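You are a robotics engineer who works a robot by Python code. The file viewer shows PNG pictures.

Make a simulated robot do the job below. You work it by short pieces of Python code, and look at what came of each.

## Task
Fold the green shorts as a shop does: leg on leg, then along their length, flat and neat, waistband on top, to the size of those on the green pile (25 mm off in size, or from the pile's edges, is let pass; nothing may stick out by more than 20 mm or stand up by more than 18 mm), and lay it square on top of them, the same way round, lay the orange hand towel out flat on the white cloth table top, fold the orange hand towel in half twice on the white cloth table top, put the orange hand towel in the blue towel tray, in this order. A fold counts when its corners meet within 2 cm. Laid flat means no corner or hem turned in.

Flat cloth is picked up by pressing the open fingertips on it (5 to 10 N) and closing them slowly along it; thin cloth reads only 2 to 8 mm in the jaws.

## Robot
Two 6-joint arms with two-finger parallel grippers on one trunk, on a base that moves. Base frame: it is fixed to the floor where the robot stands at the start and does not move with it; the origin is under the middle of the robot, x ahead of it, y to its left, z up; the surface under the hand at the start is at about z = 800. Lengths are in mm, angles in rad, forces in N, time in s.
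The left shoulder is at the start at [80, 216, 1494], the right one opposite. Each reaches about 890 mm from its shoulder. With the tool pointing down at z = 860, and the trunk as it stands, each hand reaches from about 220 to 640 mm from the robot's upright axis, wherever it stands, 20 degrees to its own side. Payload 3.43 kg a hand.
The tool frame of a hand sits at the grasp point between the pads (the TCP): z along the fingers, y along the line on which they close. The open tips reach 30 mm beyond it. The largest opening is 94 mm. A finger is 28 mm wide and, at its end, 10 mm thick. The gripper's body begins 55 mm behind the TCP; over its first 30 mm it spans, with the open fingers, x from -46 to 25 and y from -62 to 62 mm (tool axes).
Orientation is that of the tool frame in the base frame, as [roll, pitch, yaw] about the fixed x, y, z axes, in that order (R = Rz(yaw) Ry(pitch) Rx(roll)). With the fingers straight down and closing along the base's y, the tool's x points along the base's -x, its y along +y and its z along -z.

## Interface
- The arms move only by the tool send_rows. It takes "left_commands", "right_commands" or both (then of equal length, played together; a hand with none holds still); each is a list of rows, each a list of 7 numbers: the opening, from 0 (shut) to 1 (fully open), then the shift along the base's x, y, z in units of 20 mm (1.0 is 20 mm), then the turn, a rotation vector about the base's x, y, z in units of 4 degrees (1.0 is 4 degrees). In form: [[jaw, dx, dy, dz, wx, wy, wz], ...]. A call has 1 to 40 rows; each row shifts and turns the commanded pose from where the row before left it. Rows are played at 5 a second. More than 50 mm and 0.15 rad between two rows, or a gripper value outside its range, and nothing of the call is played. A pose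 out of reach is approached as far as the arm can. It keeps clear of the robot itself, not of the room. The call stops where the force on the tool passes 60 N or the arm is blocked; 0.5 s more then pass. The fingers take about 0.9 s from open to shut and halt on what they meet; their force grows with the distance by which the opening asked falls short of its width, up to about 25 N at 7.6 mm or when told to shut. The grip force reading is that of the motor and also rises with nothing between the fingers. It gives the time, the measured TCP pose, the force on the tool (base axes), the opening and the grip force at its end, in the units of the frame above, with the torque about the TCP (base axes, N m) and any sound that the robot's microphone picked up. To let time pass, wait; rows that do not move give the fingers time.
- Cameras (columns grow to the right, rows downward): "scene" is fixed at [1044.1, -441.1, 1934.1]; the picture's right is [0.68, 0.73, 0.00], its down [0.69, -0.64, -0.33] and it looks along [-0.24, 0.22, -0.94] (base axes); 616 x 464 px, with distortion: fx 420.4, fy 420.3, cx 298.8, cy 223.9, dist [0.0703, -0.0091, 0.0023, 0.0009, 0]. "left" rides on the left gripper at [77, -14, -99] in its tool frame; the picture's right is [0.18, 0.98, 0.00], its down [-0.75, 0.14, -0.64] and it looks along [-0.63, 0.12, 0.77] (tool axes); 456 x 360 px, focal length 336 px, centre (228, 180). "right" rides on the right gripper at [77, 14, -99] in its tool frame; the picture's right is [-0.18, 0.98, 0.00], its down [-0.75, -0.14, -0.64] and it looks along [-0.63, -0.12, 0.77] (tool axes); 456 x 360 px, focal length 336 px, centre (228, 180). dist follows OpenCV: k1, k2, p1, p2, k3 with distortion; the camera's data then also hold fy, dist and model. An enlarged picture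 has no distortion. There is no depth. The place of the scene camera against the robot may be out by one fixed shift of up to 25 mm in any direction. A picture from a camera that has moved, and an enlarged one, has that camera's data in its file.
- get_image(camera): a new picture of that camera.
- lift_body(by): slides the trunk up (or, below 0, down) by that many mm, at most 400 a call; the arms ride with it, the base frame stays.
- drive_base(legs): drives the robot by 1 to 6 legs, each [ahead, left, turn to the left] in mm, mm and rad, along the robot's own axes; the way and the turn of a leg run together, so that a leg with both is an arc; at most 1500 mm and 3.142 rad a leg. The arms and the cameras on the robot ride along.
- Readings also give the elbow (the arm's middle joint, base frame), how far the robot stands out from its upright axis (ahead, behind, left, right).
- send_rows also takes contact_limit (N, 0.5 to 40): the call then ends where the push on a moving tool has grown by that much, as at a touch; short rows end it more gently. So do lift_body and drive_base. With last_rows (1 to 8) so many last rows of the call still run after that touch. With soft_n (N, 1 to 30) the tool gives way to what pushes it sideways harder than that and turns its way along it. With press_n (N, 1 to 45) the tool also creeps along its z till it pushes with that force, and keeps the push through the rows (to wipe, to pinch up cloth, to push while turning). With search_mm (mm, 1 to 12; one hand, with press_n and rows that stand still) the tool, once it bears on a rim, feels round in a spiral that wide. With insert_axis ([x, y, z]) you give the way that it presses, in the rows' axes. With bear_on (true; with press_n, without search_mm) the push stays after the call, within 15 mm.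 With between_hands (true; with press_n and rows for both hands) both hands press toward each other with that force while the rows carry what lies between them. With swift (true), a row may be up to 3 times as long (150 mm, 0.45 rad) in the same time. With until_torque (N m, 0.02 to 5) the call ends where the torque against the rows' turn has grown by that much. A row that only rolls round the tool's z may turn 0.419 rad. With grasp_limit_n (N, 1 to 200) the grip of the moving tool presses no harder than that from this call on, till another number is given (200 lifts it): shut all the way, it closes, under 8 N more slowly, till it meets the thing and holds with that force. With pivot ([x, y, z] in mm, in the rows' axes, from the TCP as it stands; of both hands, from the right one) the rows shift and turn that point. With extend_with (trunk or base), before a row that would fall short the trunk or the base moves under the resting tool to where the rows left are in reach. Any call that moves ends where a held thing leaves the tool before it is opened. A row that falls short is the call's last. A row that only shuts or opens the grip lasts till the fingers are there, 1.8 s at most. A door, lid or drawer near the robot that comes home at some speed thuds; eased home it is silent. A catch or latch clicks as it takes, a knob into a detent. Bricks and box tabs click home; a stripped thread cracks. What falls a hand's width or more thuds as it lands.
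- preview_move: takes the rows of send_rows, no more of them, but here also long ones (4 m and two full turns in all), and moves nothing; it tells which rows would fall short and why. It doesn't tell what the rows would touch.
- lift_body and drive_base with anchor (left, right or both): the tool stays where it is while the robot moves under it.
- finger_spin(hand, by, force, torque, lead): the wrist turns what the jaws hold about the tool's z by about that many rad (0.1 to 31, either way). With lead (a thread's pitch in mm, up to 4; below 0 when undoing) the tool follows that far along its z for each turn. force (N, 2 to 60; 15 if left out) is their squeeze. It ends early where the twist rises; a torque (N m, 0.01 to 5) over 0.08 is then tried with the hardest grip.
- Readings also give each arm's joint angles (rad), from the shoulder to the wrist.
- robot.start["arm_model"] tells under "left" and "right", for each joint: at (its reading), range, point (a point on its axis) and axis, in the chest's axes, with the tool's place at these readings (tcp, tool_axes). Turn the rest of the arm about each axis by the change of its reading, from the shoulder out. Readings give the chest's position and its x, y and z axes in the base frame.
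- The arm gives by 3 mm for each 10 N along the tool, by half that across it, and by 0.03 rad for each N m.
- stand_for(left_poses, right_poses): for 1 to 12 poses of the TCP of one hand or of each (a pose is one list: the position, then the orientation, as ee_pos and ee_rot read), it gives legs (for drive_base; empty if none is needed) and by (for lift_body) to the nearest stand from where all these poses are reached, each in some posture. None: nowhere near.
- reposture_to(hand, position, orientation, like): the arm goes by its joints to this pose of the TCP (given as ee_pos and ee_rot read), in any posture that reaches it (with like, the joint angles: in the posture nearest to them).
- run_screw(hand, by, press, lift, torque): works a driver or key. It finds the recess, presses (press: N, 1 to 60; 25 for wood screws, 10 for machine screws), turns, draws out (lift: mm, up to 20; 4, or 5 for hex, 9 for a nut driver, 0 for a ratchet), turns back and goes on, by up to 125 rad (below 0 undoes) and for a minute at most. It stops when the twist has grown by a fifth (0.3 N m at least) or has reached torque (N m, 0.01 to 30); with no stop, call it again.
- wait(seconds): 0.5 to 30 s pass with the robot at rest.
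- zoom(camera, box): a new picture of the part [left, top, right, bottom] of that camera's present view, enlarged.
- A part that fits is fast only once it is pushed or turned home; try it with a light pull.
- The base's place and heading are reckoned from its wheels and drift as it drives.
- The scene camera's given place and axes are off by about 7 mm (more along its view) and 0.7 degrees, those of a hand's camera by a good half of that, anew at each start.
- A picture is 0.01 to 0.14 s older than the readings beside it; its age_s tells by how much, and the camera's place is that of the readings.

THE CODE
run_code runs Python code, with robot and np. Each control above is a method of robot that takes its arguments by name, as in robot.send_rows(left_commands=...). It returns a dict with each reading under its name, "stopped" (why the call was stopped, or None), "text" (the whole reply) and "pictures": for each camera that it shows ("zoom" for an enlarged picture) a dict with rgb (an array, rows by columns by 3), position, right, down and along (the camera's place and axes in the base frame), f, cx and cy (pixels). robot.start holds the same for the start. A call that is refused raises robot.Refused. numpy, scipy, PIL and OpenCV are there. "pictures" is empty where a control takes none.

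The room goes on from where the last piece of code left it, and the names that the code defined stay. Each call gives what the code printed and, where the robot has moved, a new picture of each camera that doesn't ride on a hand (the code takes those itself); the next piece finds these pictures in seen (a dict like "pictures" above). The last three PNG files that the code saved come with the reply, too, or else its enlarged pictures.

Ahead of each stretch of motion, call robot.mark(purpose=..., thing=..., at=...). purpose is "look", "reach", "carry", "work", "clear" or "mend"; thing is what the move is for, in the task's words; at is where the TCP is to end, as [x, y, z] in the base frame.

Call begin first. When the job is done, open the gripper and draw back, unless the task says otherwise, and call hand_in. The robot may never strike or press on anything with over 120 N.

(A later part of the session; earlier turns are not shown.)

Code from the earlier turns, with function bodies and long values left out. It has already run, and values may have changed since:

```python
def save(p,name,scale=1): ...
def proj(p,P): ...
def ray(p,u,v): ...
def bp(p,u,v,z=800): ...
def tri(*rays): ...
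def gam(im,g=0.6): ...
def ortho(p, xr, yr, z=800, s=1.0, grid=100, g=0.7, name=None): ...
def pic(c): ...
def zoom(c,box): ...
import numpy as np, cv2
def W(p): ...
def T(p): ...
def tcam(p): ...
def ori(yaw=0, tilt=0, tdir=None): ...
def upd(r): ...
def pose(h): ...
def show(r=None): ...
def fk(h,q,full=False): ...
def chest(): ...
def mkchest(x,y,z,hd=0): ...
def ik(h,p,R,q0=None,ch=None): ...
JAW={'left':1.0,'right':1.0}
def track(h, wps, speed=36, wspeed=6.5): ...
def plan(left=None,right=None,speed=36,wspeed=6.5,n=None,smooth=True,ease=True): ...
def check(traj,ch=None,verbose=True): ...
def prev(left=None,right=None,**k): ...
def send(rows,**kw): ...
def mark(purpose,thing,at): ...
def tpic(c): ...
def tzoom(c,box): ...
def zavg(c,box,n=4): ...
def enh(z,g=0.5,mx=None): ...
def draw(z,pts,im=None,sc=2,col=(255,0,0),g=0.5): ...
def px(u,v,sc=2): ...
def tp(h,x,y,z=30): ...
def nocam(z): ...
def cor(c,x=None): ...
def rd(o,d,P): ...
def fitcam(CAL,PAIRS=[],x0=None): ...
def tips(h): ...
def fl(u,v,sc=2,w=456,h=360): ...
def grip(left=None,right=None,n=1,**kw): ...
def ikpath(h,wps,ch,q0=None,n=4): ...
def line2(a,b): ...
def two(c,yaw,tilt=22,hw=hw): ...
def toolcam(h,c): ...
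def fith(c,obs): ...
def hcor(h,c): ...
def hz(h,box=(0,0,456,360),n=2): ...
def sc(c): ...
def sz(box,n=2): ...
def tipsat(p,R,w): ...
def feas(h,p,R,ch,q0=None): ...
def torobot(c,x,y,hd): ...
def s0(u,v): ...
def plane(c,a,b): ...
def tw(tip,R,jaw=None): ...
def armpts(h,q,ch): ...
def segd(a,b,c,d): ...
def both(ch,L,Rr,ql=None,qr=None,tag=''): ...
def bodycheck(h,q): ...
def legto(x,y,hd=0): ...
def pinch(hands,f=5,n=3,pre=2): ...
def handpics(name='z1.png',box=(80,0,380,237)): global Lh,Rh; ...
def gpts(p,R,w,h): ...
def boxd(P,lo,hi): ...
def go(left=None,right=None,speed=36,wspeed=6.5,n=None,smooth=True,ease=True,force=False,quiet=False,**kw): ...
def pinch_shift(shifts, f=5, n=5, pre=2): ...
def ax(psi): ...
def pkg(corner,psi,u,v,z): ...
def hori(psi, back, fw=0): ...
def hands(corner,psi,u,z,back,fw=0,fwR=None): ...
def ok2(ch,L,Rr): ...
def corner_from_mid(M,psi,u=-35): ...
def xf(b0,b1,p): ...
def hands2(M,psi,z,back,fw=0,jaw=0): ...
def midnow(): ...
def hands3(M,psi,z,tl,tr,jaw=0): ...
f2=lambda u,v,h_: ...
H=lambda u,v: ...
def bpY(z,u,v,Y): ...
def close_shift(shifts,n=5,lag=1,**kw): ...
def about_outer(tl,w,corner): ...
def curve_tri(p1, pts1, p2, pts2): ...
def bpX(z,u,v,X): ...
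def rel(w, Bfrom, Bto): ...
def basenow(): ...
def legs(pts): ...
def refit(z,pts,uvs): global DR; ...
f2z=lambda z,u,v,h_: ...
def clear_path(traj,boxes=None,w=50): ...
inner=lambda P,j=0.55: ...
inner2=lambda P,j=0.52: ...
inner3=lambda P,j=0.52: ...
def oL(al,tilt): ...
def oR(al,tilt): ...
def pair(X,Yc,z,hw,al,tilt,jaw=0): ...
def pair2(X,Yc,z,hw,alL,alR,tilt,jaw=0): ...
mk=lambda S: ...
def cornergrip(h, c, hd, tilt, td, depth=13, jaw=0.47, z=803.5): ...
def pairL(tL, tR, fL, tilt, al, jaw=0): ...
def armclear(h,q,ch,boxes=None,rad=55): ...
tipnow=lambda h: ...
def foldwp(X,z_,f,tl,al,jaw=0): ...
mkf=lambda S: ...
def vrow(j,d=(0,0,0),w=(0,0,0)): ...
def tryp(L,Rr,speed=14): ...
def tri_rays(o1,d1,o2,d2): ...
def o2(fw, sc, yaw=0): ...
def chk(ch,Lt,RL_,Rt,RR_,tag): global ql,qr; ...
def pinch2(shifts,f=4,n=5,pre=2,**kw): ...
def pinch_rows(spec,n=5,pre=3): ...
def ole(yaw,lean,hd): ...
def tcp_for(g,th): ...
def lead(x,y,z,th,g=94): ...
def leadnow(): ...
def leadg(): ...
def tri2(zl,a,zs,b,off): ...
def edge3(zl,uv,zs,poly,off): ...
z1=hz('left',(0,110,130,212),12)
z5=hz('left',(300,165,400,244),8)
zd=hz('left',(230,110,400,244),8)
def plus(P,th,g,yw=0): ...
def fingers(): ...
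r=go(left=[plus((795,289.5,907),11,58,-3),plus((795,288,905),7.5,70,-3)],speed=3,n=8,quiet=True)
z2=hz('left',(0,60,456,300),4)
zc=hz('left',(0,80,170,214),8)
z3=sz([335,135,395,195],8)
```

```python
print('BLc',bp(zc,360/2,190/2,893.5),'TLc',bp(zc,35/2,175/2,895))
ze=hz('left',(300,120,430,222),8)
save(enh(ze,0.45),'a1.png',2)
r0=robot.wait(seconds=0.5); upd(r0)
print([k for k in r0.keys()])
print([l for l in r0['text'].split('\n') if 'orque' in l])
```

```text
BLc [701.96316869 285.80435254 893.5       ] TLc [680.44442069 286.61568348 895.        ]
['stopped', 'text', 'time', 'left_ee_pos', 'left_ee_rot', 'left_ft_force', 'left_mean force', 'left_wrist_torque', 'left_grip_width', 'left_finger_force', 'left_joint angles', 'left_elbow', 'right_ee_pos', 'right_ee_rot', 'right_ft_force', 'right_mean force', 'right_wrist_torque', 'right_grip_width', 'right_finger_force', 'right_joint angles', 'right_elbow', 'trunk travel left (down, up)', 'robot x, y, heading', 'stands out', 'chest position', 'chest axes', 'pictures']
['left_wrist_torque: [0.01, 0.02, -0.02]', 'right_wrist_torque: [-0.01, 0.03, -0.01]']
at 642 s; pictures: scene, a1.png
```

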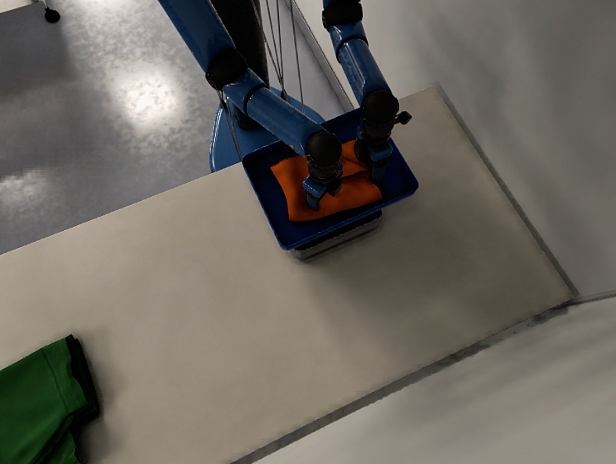

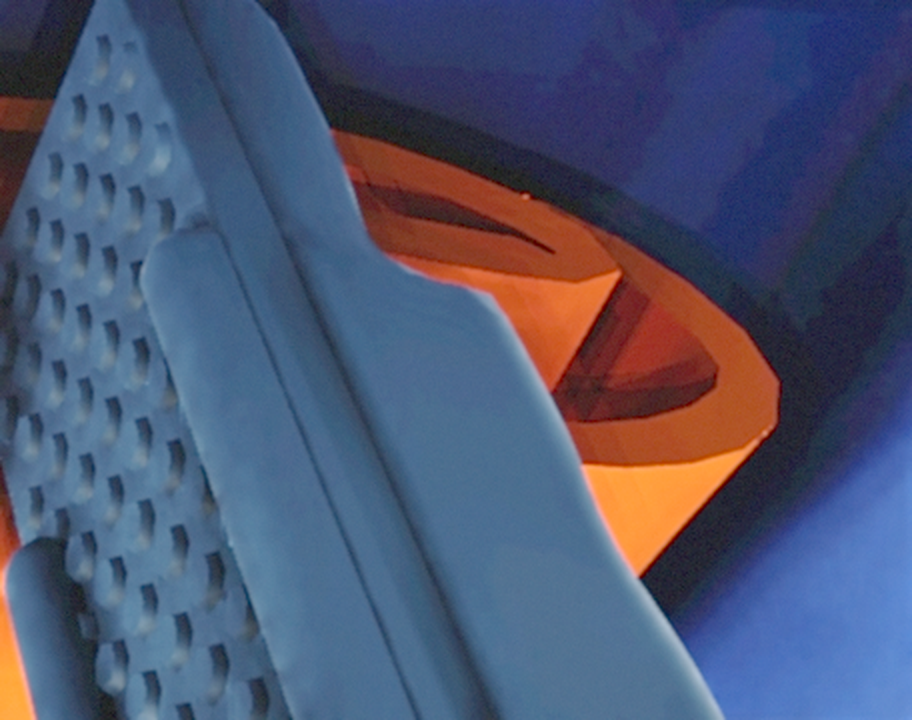

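```python
zf=hz('left',(120,100,320,258),8)
save(enh(zf,0.4),'a1.png',2)
for P in [(730,277,896.5),(760,280,893),(775,280,893),(790,280,893)]:
    print(P,(proj(zf,np.array(P,float))*2).round())
print('inner',bp(ze,618/2,272/2,902),'outer',bp(ze,780/2,405/2,902), 'BLedge at fold',bp(ze,610/2,232/2,890),bp(ze,527/2,196/2,890),'TL',bp(ze,340/2,130/2,892))
```

```text
(730, 277, 896.5) [ 85. 183.]
(760, 280, 893) [402. 150.]
(775, 280, 893) [551. 156.]
(790, 280, 893) [696. 163.]
inner [846.44584526 275.85878812 902.        ] outer [865.13610048 264.39125454 902.        ] BLedge at fold [854.61541721 270.77243035 890.        ] [846.49687677 273.68502572 890.        ] TL [828.42222599 279.89793925 892.        ]
at 642 s; pictures: a1.png
```

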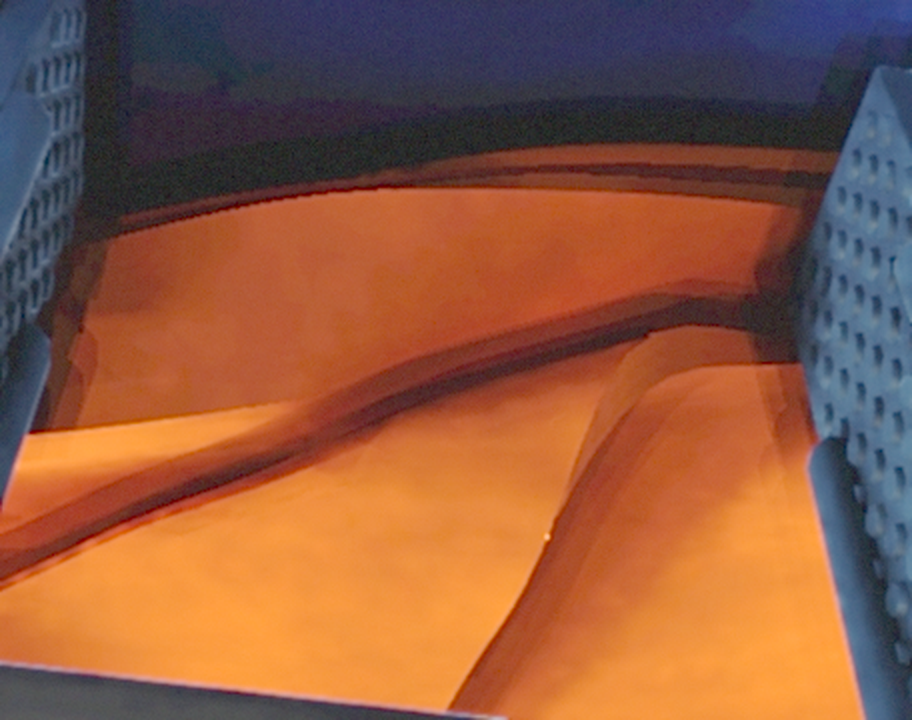

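```python
def minus(P,th,g,yw=0):
    R=ori(-90+yw,th,yw); u=R[:,1] if R[0,1]>0 else -R[:,1]
    return tw(np.array(P,float)+u*g/2,R,g/94)
def tq(r):
    t=np.array(r['left_wrist_torque']); f=np.array(r.get('left_mean force',r['left_ft_force']))
    c=lambda v:(T(v*1000.)-T(np.zeros(3)))/1000.
    return c(f).round(1),c(t).round(3)
r=go(left=[minus((726,291.5,898),14,60,-4),minus((726,291.5,898.5),15,44,-5),minus((726,291.5,898.5),6,44,-5.5)],speed=3,n=9,quiet=True)
print(fingers())
r=go(left=[minus((726,291.5,897.5),1,44,-5.5)],speed=1.5,n=5,smooth=False,quiet=True)
r=robot.wait(seconds=0.6); upd(r); print(fingers(),tq(r))
z2=hz('left',(0,60,456,300),4); save(enh(z2,0.5),'a3.png',2)
z3=sz([335,135,395,195],8)
save(enh(z3,0.5),'a2.png',1.6)
```

```text
(array([726.4, 290.6, 898.6]), array([769.9, 286.4, 903.3]), np.float64(6.1))
(array([724.6, 292.2, 898. ]), array([768.4, 288. , 899. ]), np.float64(1.4)) (array([0.3, 0.1, 1.4]), array([-0.038, -0.076,  0.   ]))
at 647 s; pictures: scene, a3.png, a2.png
```

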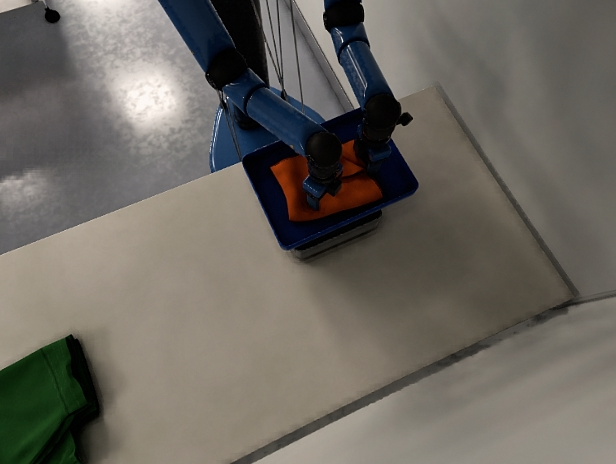

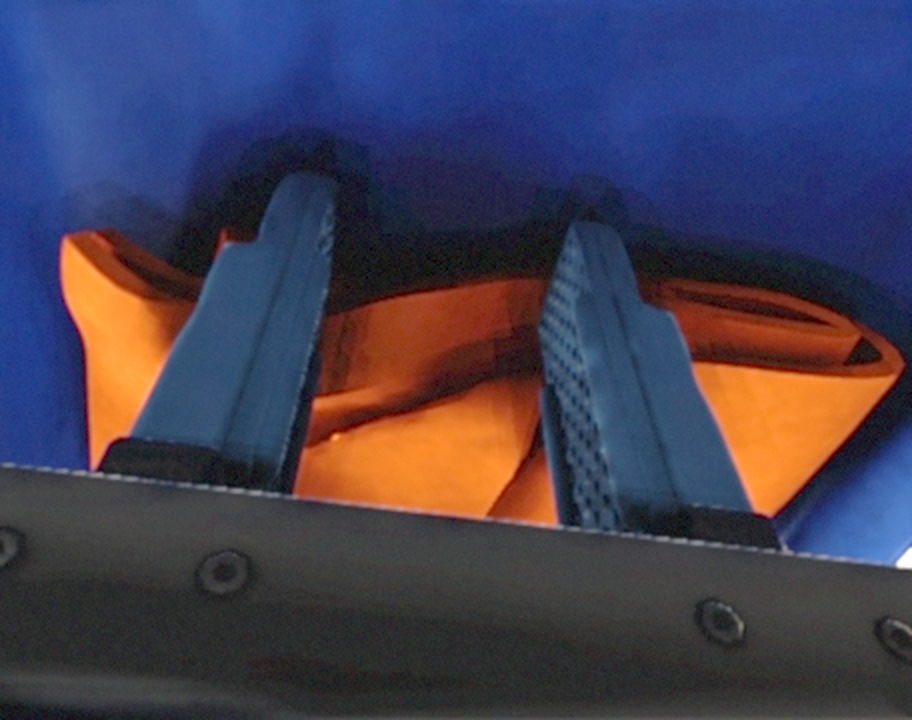

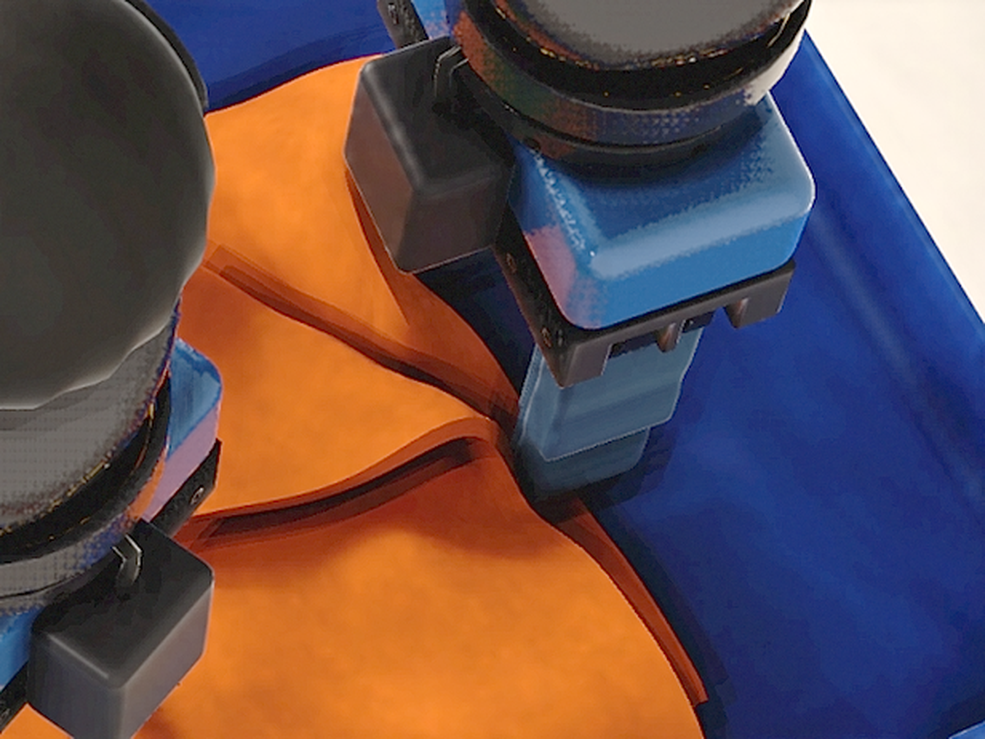

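```python
print('BLc',bp(z2,224/2,231/2,893.5),'TLc',bp(z2,108/2,232/2,895),'inner',bp(z2,863/2,334/2,902),'outer',bp(z2,903/2,366/2,902))
P=np.array([768.4,287.5,897.3])
r=go(left=[plus(P,0.5,44,-5.5)],speed=1.5,n=3,smooth=False,quiet=True)
print(fingers(),tq(r))
r=go(left=[plus(P,1.0,58,-3.5)],speed=1.5,n=7,smooth=False,ease=False,quiet=True)
r=robot.wait(seconds=0.6); upd(r); print(fingers(),tq(r),r['left_grip_width'])
z2=hz('left',(0,60,456,300),4); save(enh(z2,0.5),'a3.png',2)
zc=hz('left',(20,80,190,214),8)
save(enh(zc,0.4),'a1.png',2)
```

```text
BLc [703.13797258 288.80663638 893.5       ] TLc [680.14675637 287.71426153 895.        ] inner [843.5118951  278.02849764 902.        ] outer [857.5665852  269.51852868 902.        ]
(array([725.6, 292.4, 897.9]), array([769.4, 288.2, 898.1]), np.float64(0.2)) (array([-0.6,  0.4,  5.3]), array([-0.063, -0.127, -0.02 ]))
(array([709.1, 289.5, 896.2]), array([767. , 286.1, 897.6]), np.float64(1.4)) (array([1.5, 0.4, 5.1]), array([-0.053, -0.218,  0.01 ])) 58.6
at 651 s; pictures: scene, a3.png, a1.png
```

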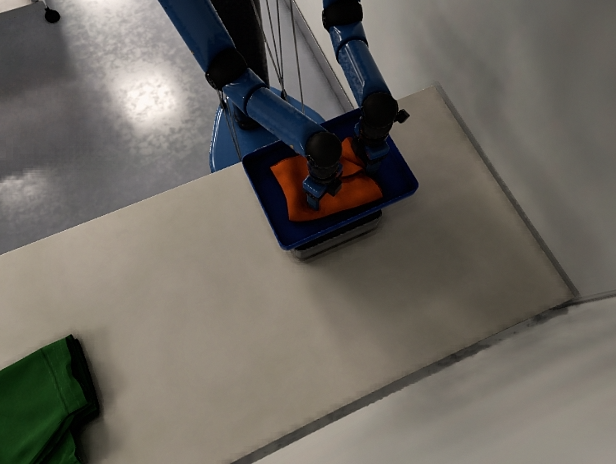

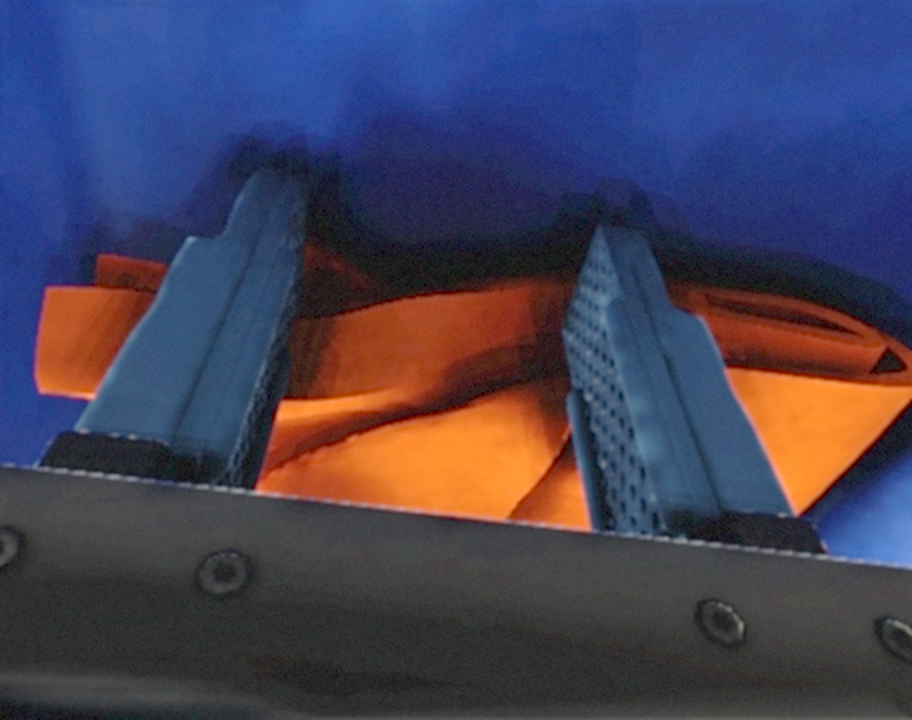

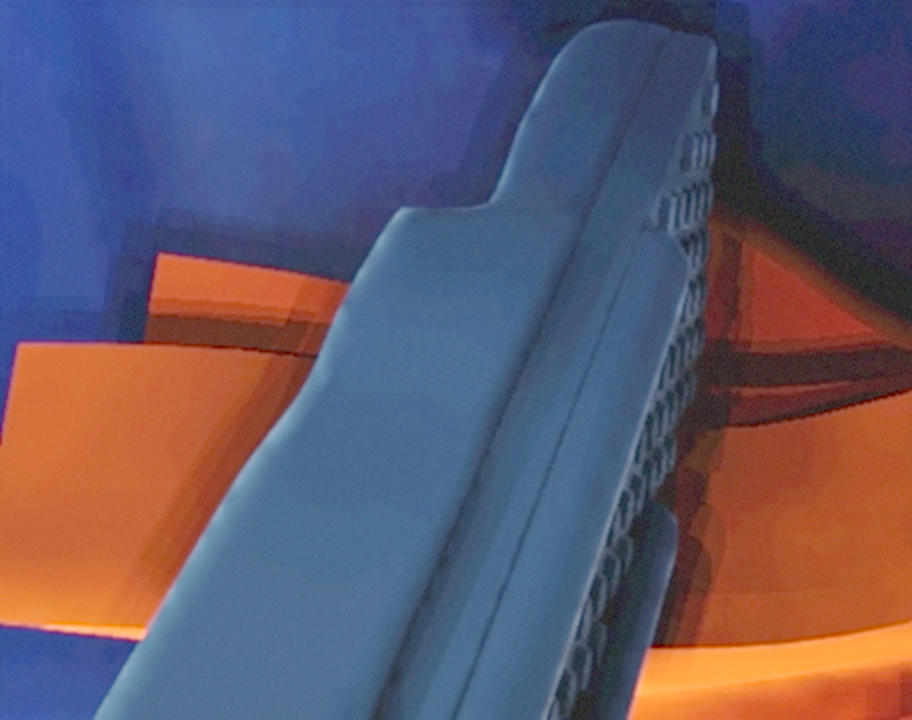

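```python
P=np.array([767.5,286.3,896.8])
r=go(left=[plus(P,4.2,58,-3.5)],speed=1.5,wspeed=1,n=4,smooth=False,ease=False,quiet=True)
r=robot.wait(seconds=0.6); upd(r); print(fingers(),tq(r),r['left_grip_width'],r['right_mean force'])
zc=hz('left',(20,80,190,214),6)
save(enh(zc,0.4),'a1.png',2)
ze=hz('left',(326,130,456,232),6)
save(enh(ze,0.45),'a2.png',2)
```

```text
(array([710.8, 288.6, 893.4]), array([768.6, 285.1, 897.4]), np.float64(3.9)) (array([0.3, 0.7, 7.2]), array([-0.082, -0.133,  0.01 ])) 58.6 [-0.04, -0.28, 2.36]
at 652 s; pictures: scene, a1.png, a2.png
```

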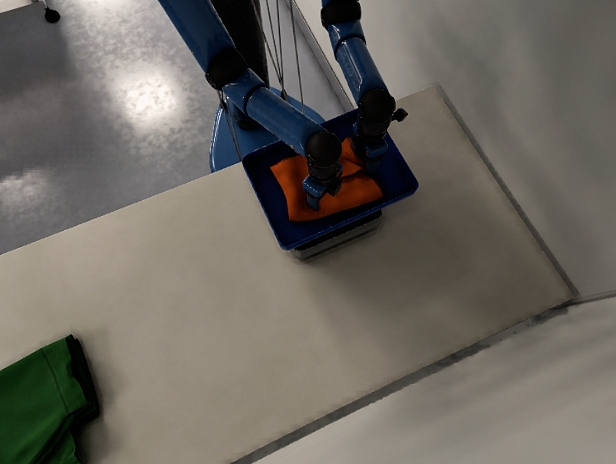

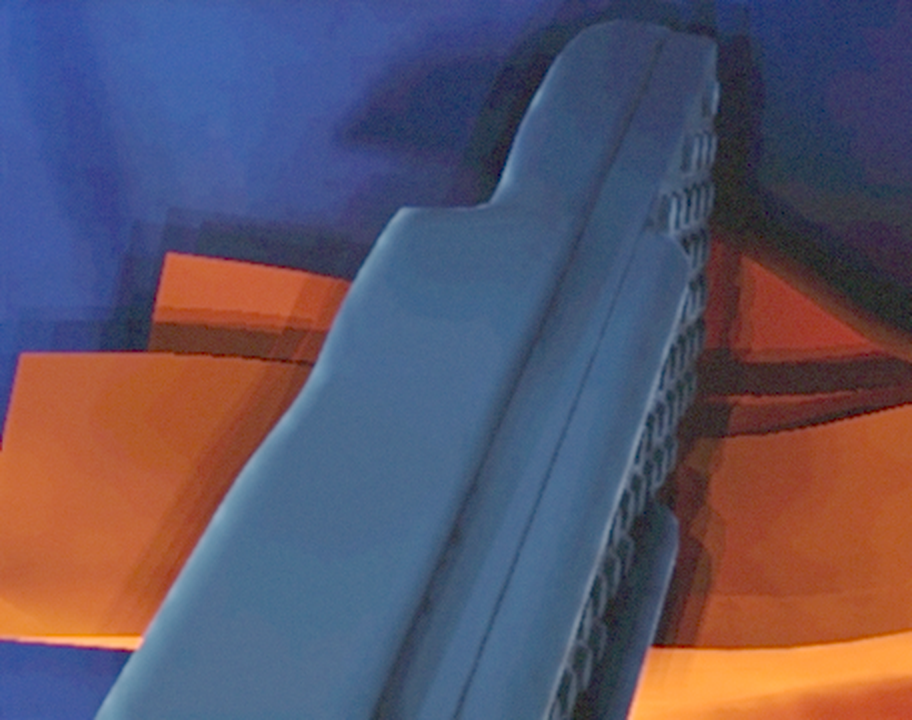

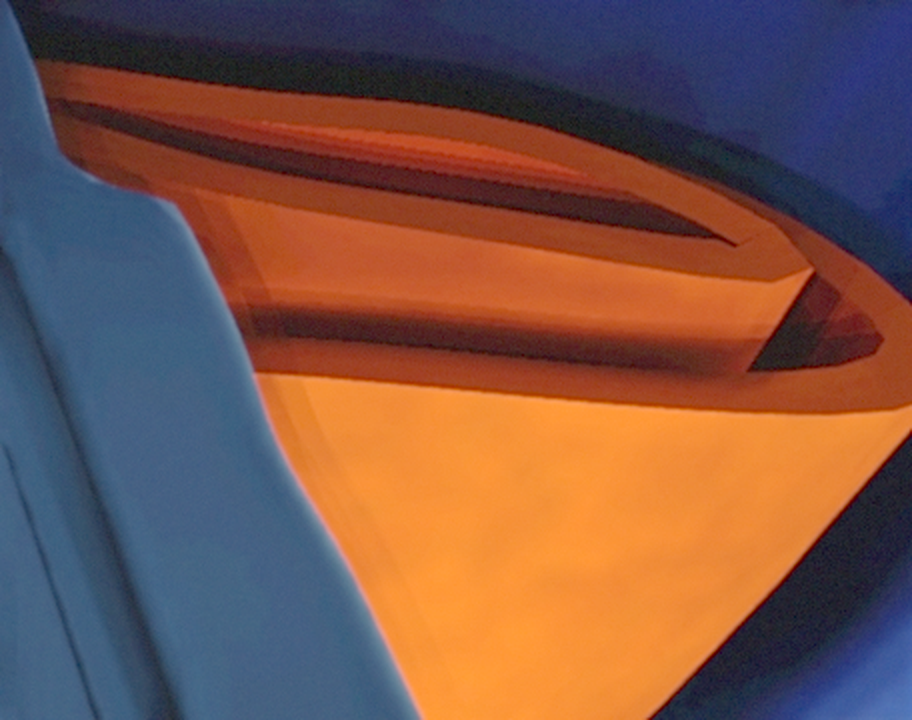

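```python
mark('mend','orange hand towel',(727,288,925))
send({'left_commands':[vrow(JAW['left'],(0,0,-0.3),(0,-0.45,0)) for _ in range(2)]+[vrow(JAW['left'])]})
r=robot.wait(seconds=0.5); upd(r); print(fingers(),tq(r))
```

```text
(array([710.8, 288.6, 893. ]), array([768.6, 285.1, 897.8]), np.float64(4.7)) (array([0.5, 0.4, 7.6]), array([-0.047, -0.016,  0.03 ]))
at 654 s; pictures: scene
```

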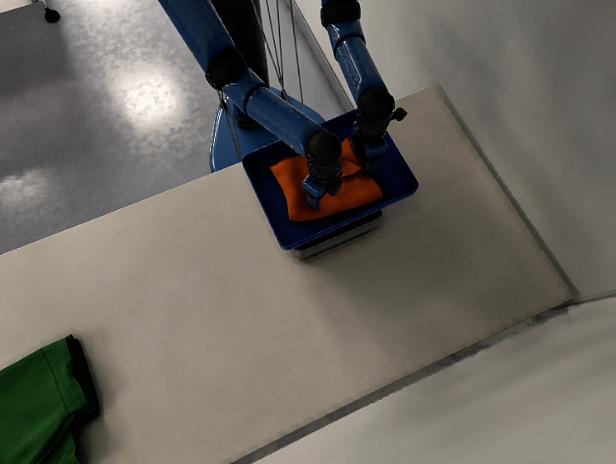

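```python
rows=[]
g0=58
for i in range(6):
    g=min(g0+4*(i+1),78)
    rows.append(vrow(g/94,(-1.9,0.12,0),(0,0.2,0)) if i>0 else vrow(g/94))
rows.append(vrow(78/94))
r=send({'left_commands':rows},press_n=9); show(r)
print(fingers(),tq(r))
z2=hz('left',(0,60,456,300),4); save(enh(z2,0.5),'a3.png',2)
z3=sz([325,130,400,200],8)
save(enh(z3,0.5),'a2.png',1.6)
```

```text
left [728.2 286.7 924.5] z [ 0.07 -0.   -1.  ] yaw -93.2 w 77.2 gf 0.0 F [3.2 0.6 8.9] q [-0.25, 0.305, 0.0, 1.573, -0.014, -1.81, -1.386]
right [782.4 134.6 936.6] z [ 0.05  0.   -1.  ] yaw 24.8 w 55.7 gf 0.0 F [-0.1  0.3  2.7] q [-0.318, 0.511, 0.0, 1.29, -0.016, -1.751, -0.117]
base [191. 187.] 0.3 chest z 1402.3 t 655.3
(array([691.4, 288.8, 891.8]), array([769.1, 284.4, 897.3]), np.float64(4.0)) (array([3.2, 0.6, 8.9]), array([-0.067,  0.041,  0.06 ]))
at 655 s; pictures: scene, a3.png, a2.png
```

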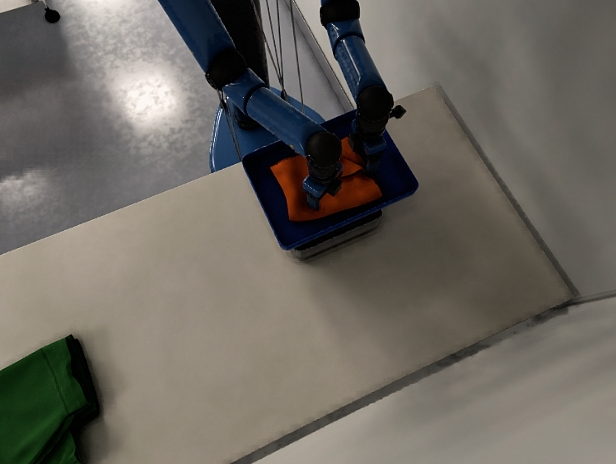

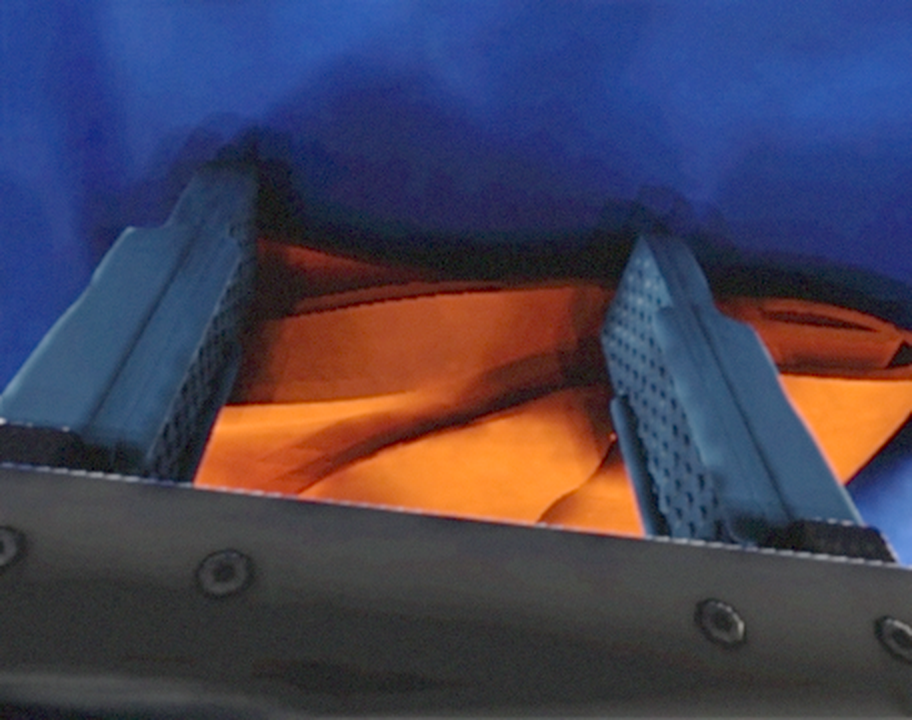

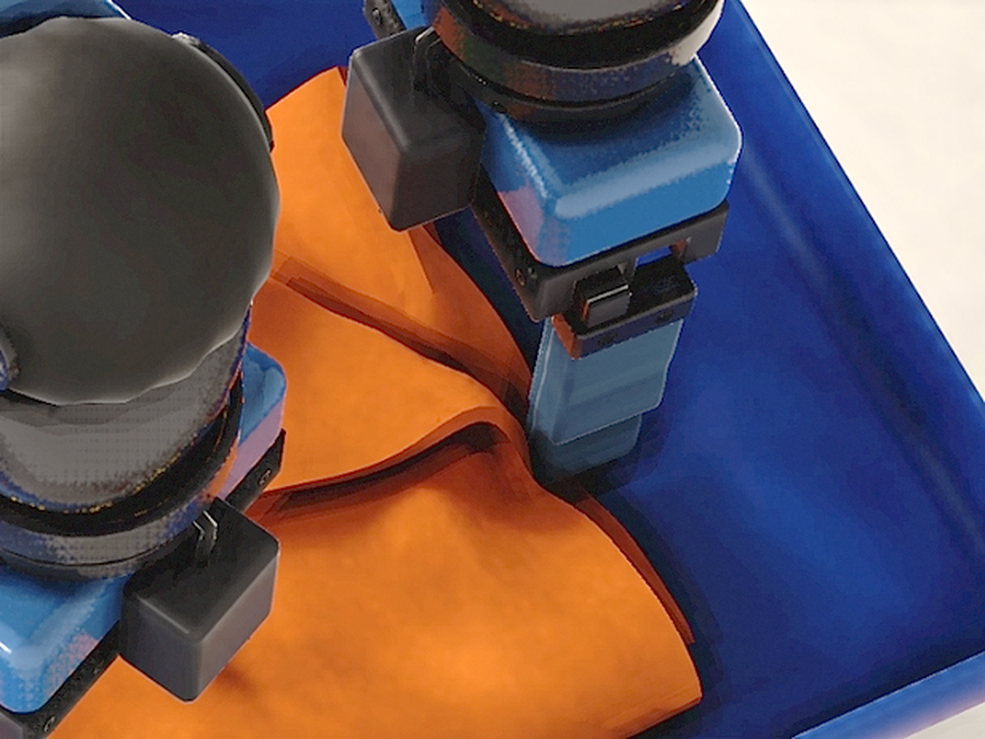

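```python
ze=hz('left',(340,125,456,217),6)
save(enh(ze,0.45),'a1.png',2)
z3=sz([335,135,400,215],8)
save(enh(z3,0.5),'a2.png',1.6)
o=ortho(dict(z3),(640,890),(200,330),903,3.2,grid=10,g=0.7,name='a3.png')
```

```text
at 655 s; pictures: a1.png, a2.png, a3.png
```

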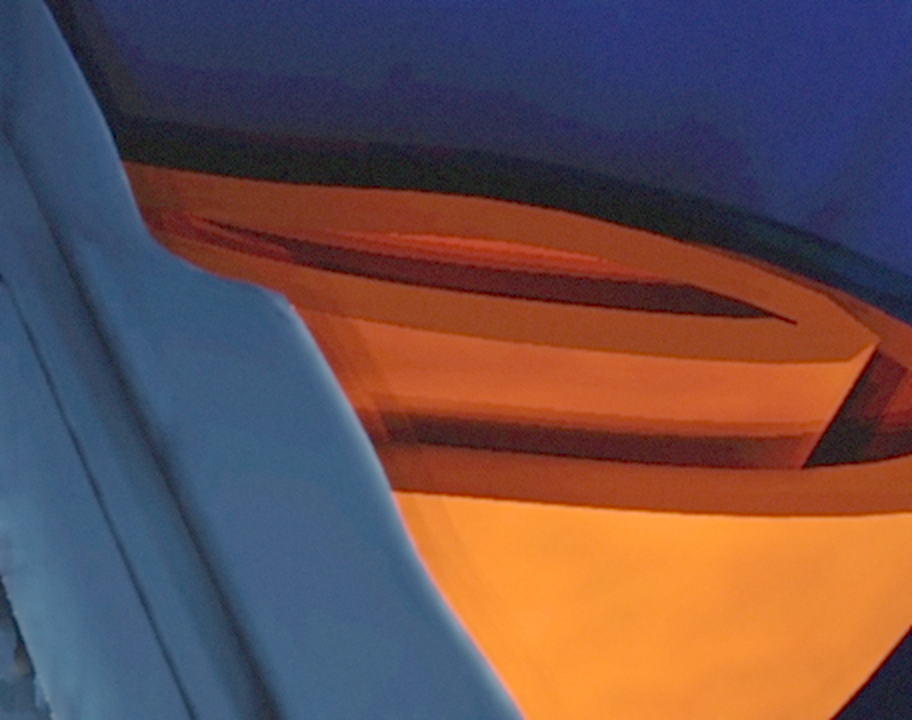

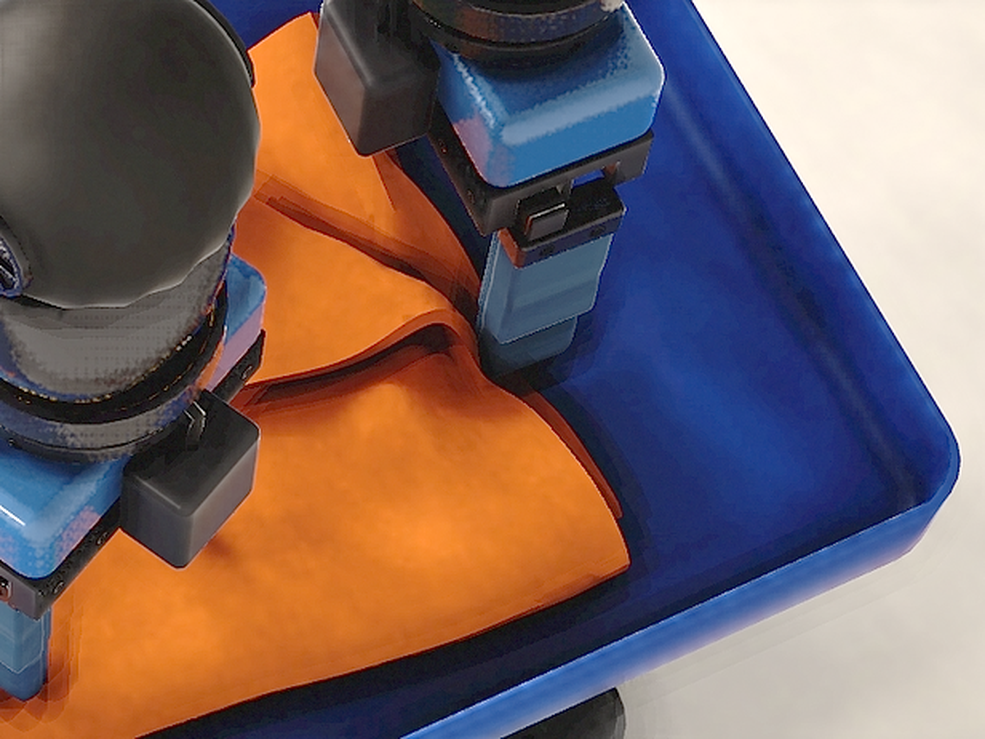

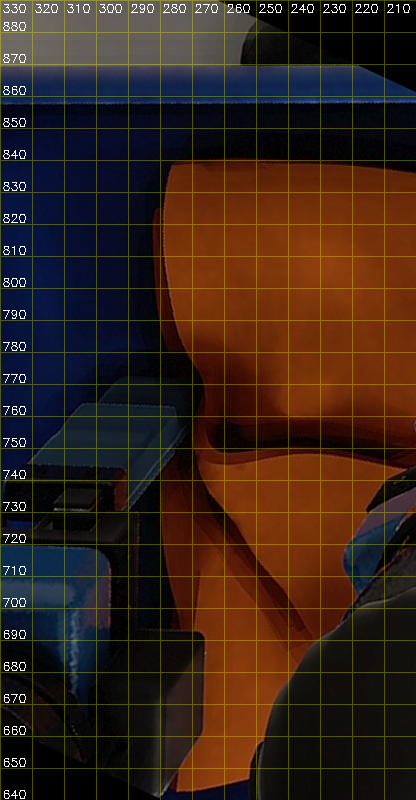

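```python
print('inner',bp(ze,878/2,345/2,902))
zP=z3
rows=[vrow(81.5/94),vrow(85/94,(-1.7,0.1,0),(0,0.2,0)),vrow(85/94,(-1.7,0.1,0),(0,0.2,0)),vrow(85/94)]
r=send({'left_commands':rows},press_n=9); show(r)
print(fingers(),tq(r))
z2=hz('left',(0,60,456,300),4); save(enh(z2,0.5),'a1.png',2)
z3=sz([335,135,400,215],8)
save(enh(z3,0.5),'a2.png',1.6)
o=ortho(dict(z3),(640,890),(200,330),903,3.2,grid=10,g=0.7,name='a3.png')
```

```text
inner [840.03972389 278.31736861 902.        ]
left [724.8 287.7 924.7] z [ 0.06 -0.01 -1.  ] yaw -93.8 w 83.1 gf 0.0 F [2.5 0.6 9.9] q [-0.25, 0.298, 0.0, 1.583, -0.01, -1.82, -1.391]
right [782.3 134.6 936.7] z [ 0.05  0.   -1.  ] yaw 24.8 w 55.7 gf 0.0 F [ 0.2 -0.2  2.2] q [-0.318, 0.511, 0.0, 1.29, -0.016, -1.751, -0.117]
base [191. 187.] 0.3 chest z 1402.3 t 656.7
(array([684.3, 290.3, 892.1]), array([769. , 284.7, 897.5]), np.float64(3.6)) (array([2.5, 0.6, 9.9]), array([-0.092, -0.041,  0.05 ]))
at 657 s; pictures: scene, a1.png, a2.png, a3.png
```

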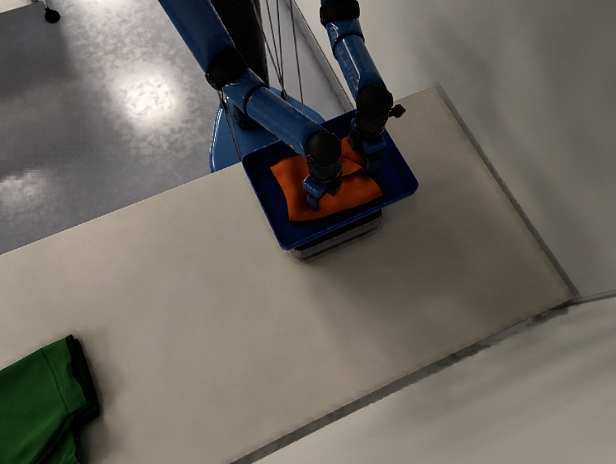

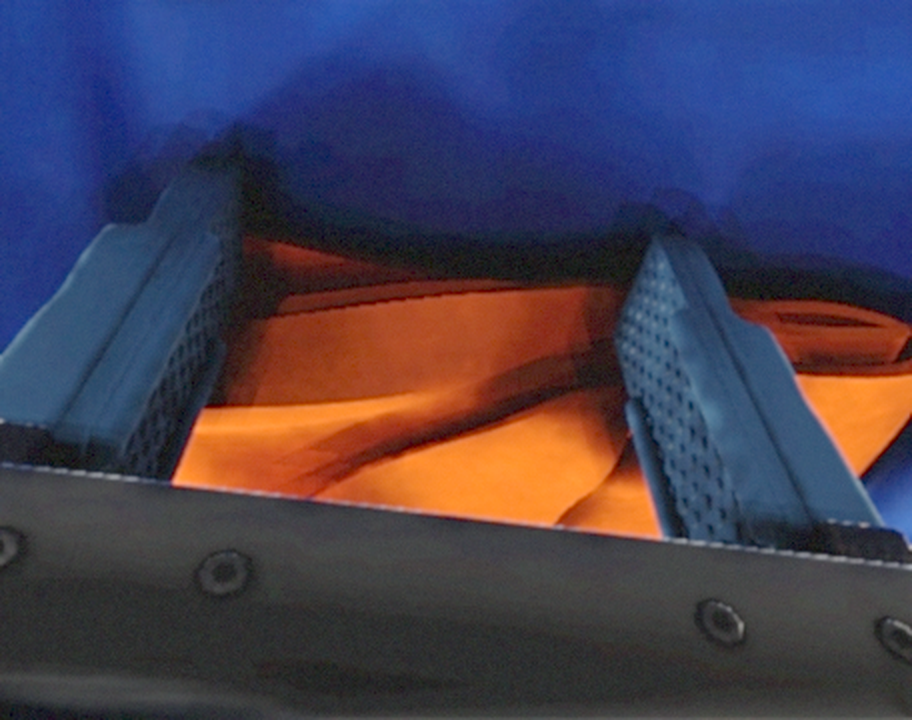

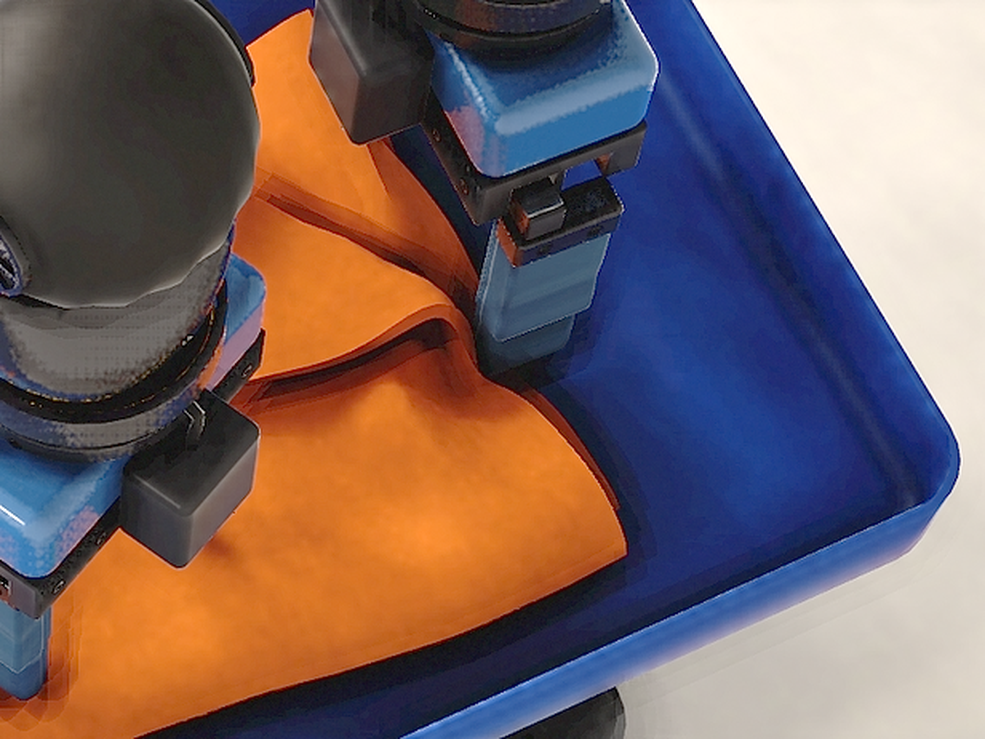

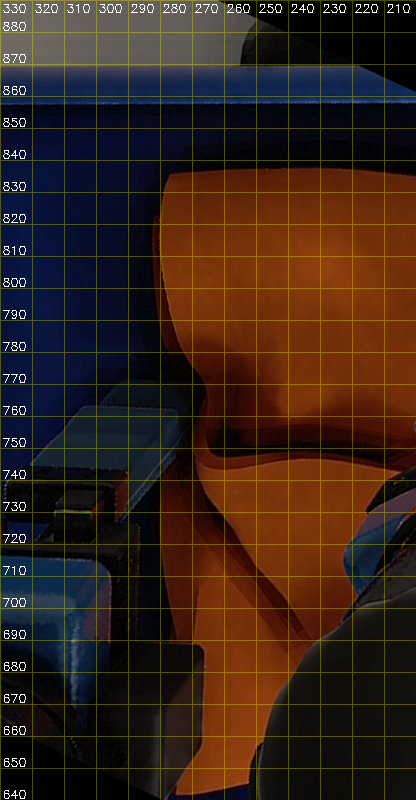

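```python
mark('mend','orange hand towel',(715,325,960))
t=tipnow('left')
R0=pose('left')[1]
r=go(left=[tw(t+[0,1,7],R0,85/94),tw(t+[-2,14,20],R0,0.95),tw((712,312,930),ori(-90,18,-90),1.0)],speed=10,quiet=True)
print(tipnow('left'))
z2=hz('left',(0,60,456,300),4); save(enh(z2,0.5),'a1.png',2)
z3=sz([290,125,400,215],6)
save(enh(z3,0.6),'a2.png',1.6)
o=ortho(dict(z3),(620,890),(100,330),903,3,grid=10,g=0.7,name='a3.png')
```

```text
[711.73249084 312.36975164 925.82389828]
at 659 s; pictures: scene, a1.png, a2.png, a3.png
```

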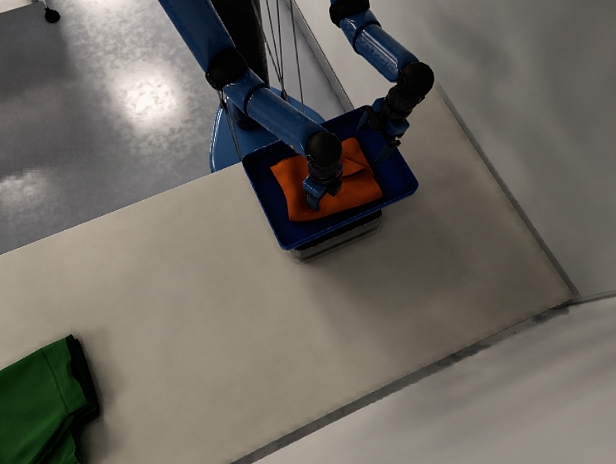

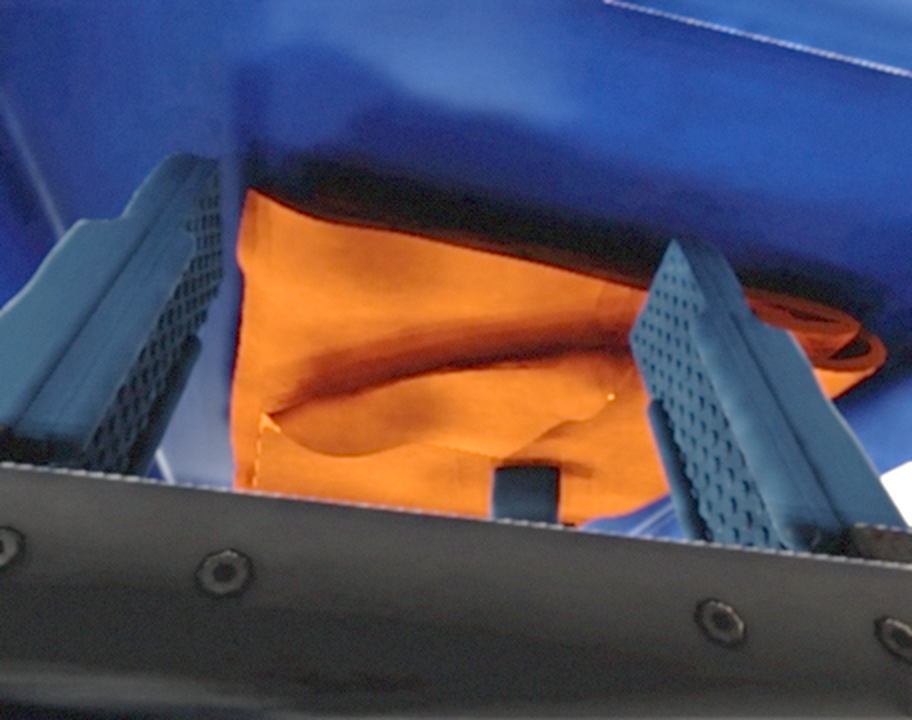

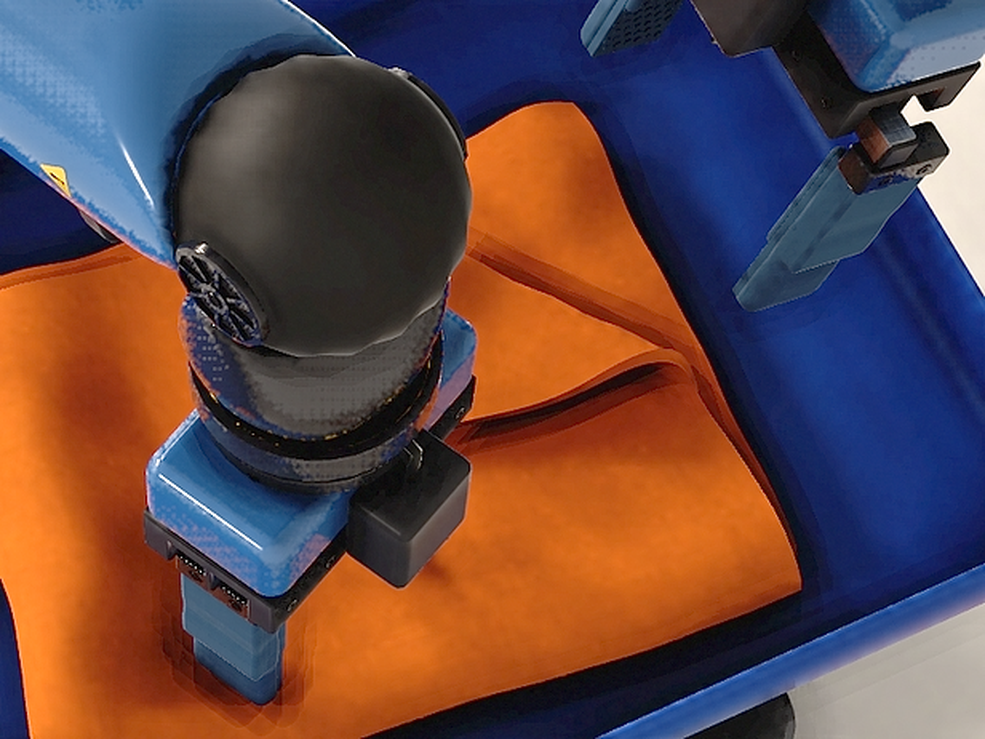

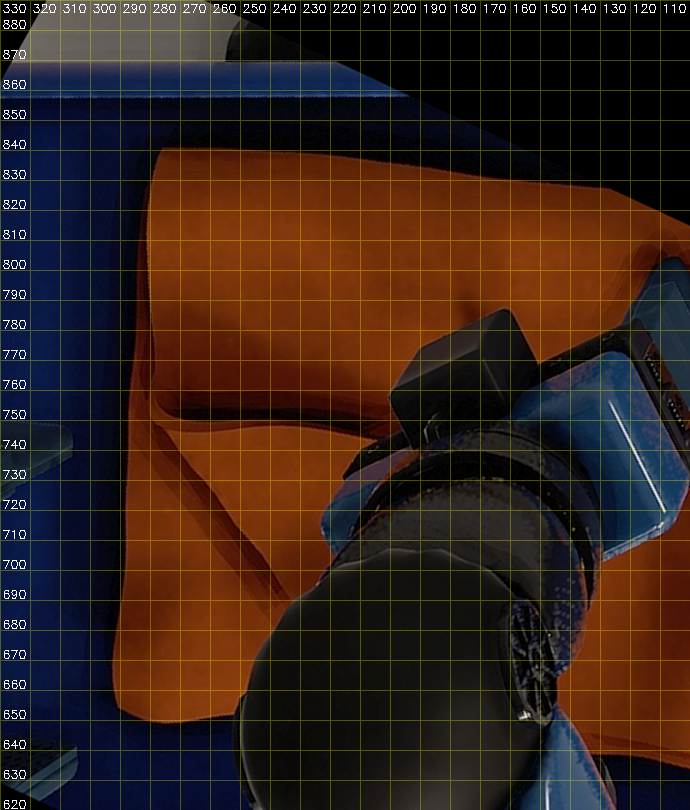

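```python
zc=hz('left',(90,60,230,170),10)
save(enh(zc,0.3),'a1.png',2)
zd=hz('left',(100,140,340,270),5)
save(enh(zd,0.7),'a2.png',2)
z5=hz('right',(0,0,456,360),2);save(enh(z5,0.6),'a3.png',1.6)
print(zc['position'])
```

```text
[ 703.4699117   417.38571394 1018.87489654]
at 659 s; pictures: a1.png, a2.png, a3.png
```

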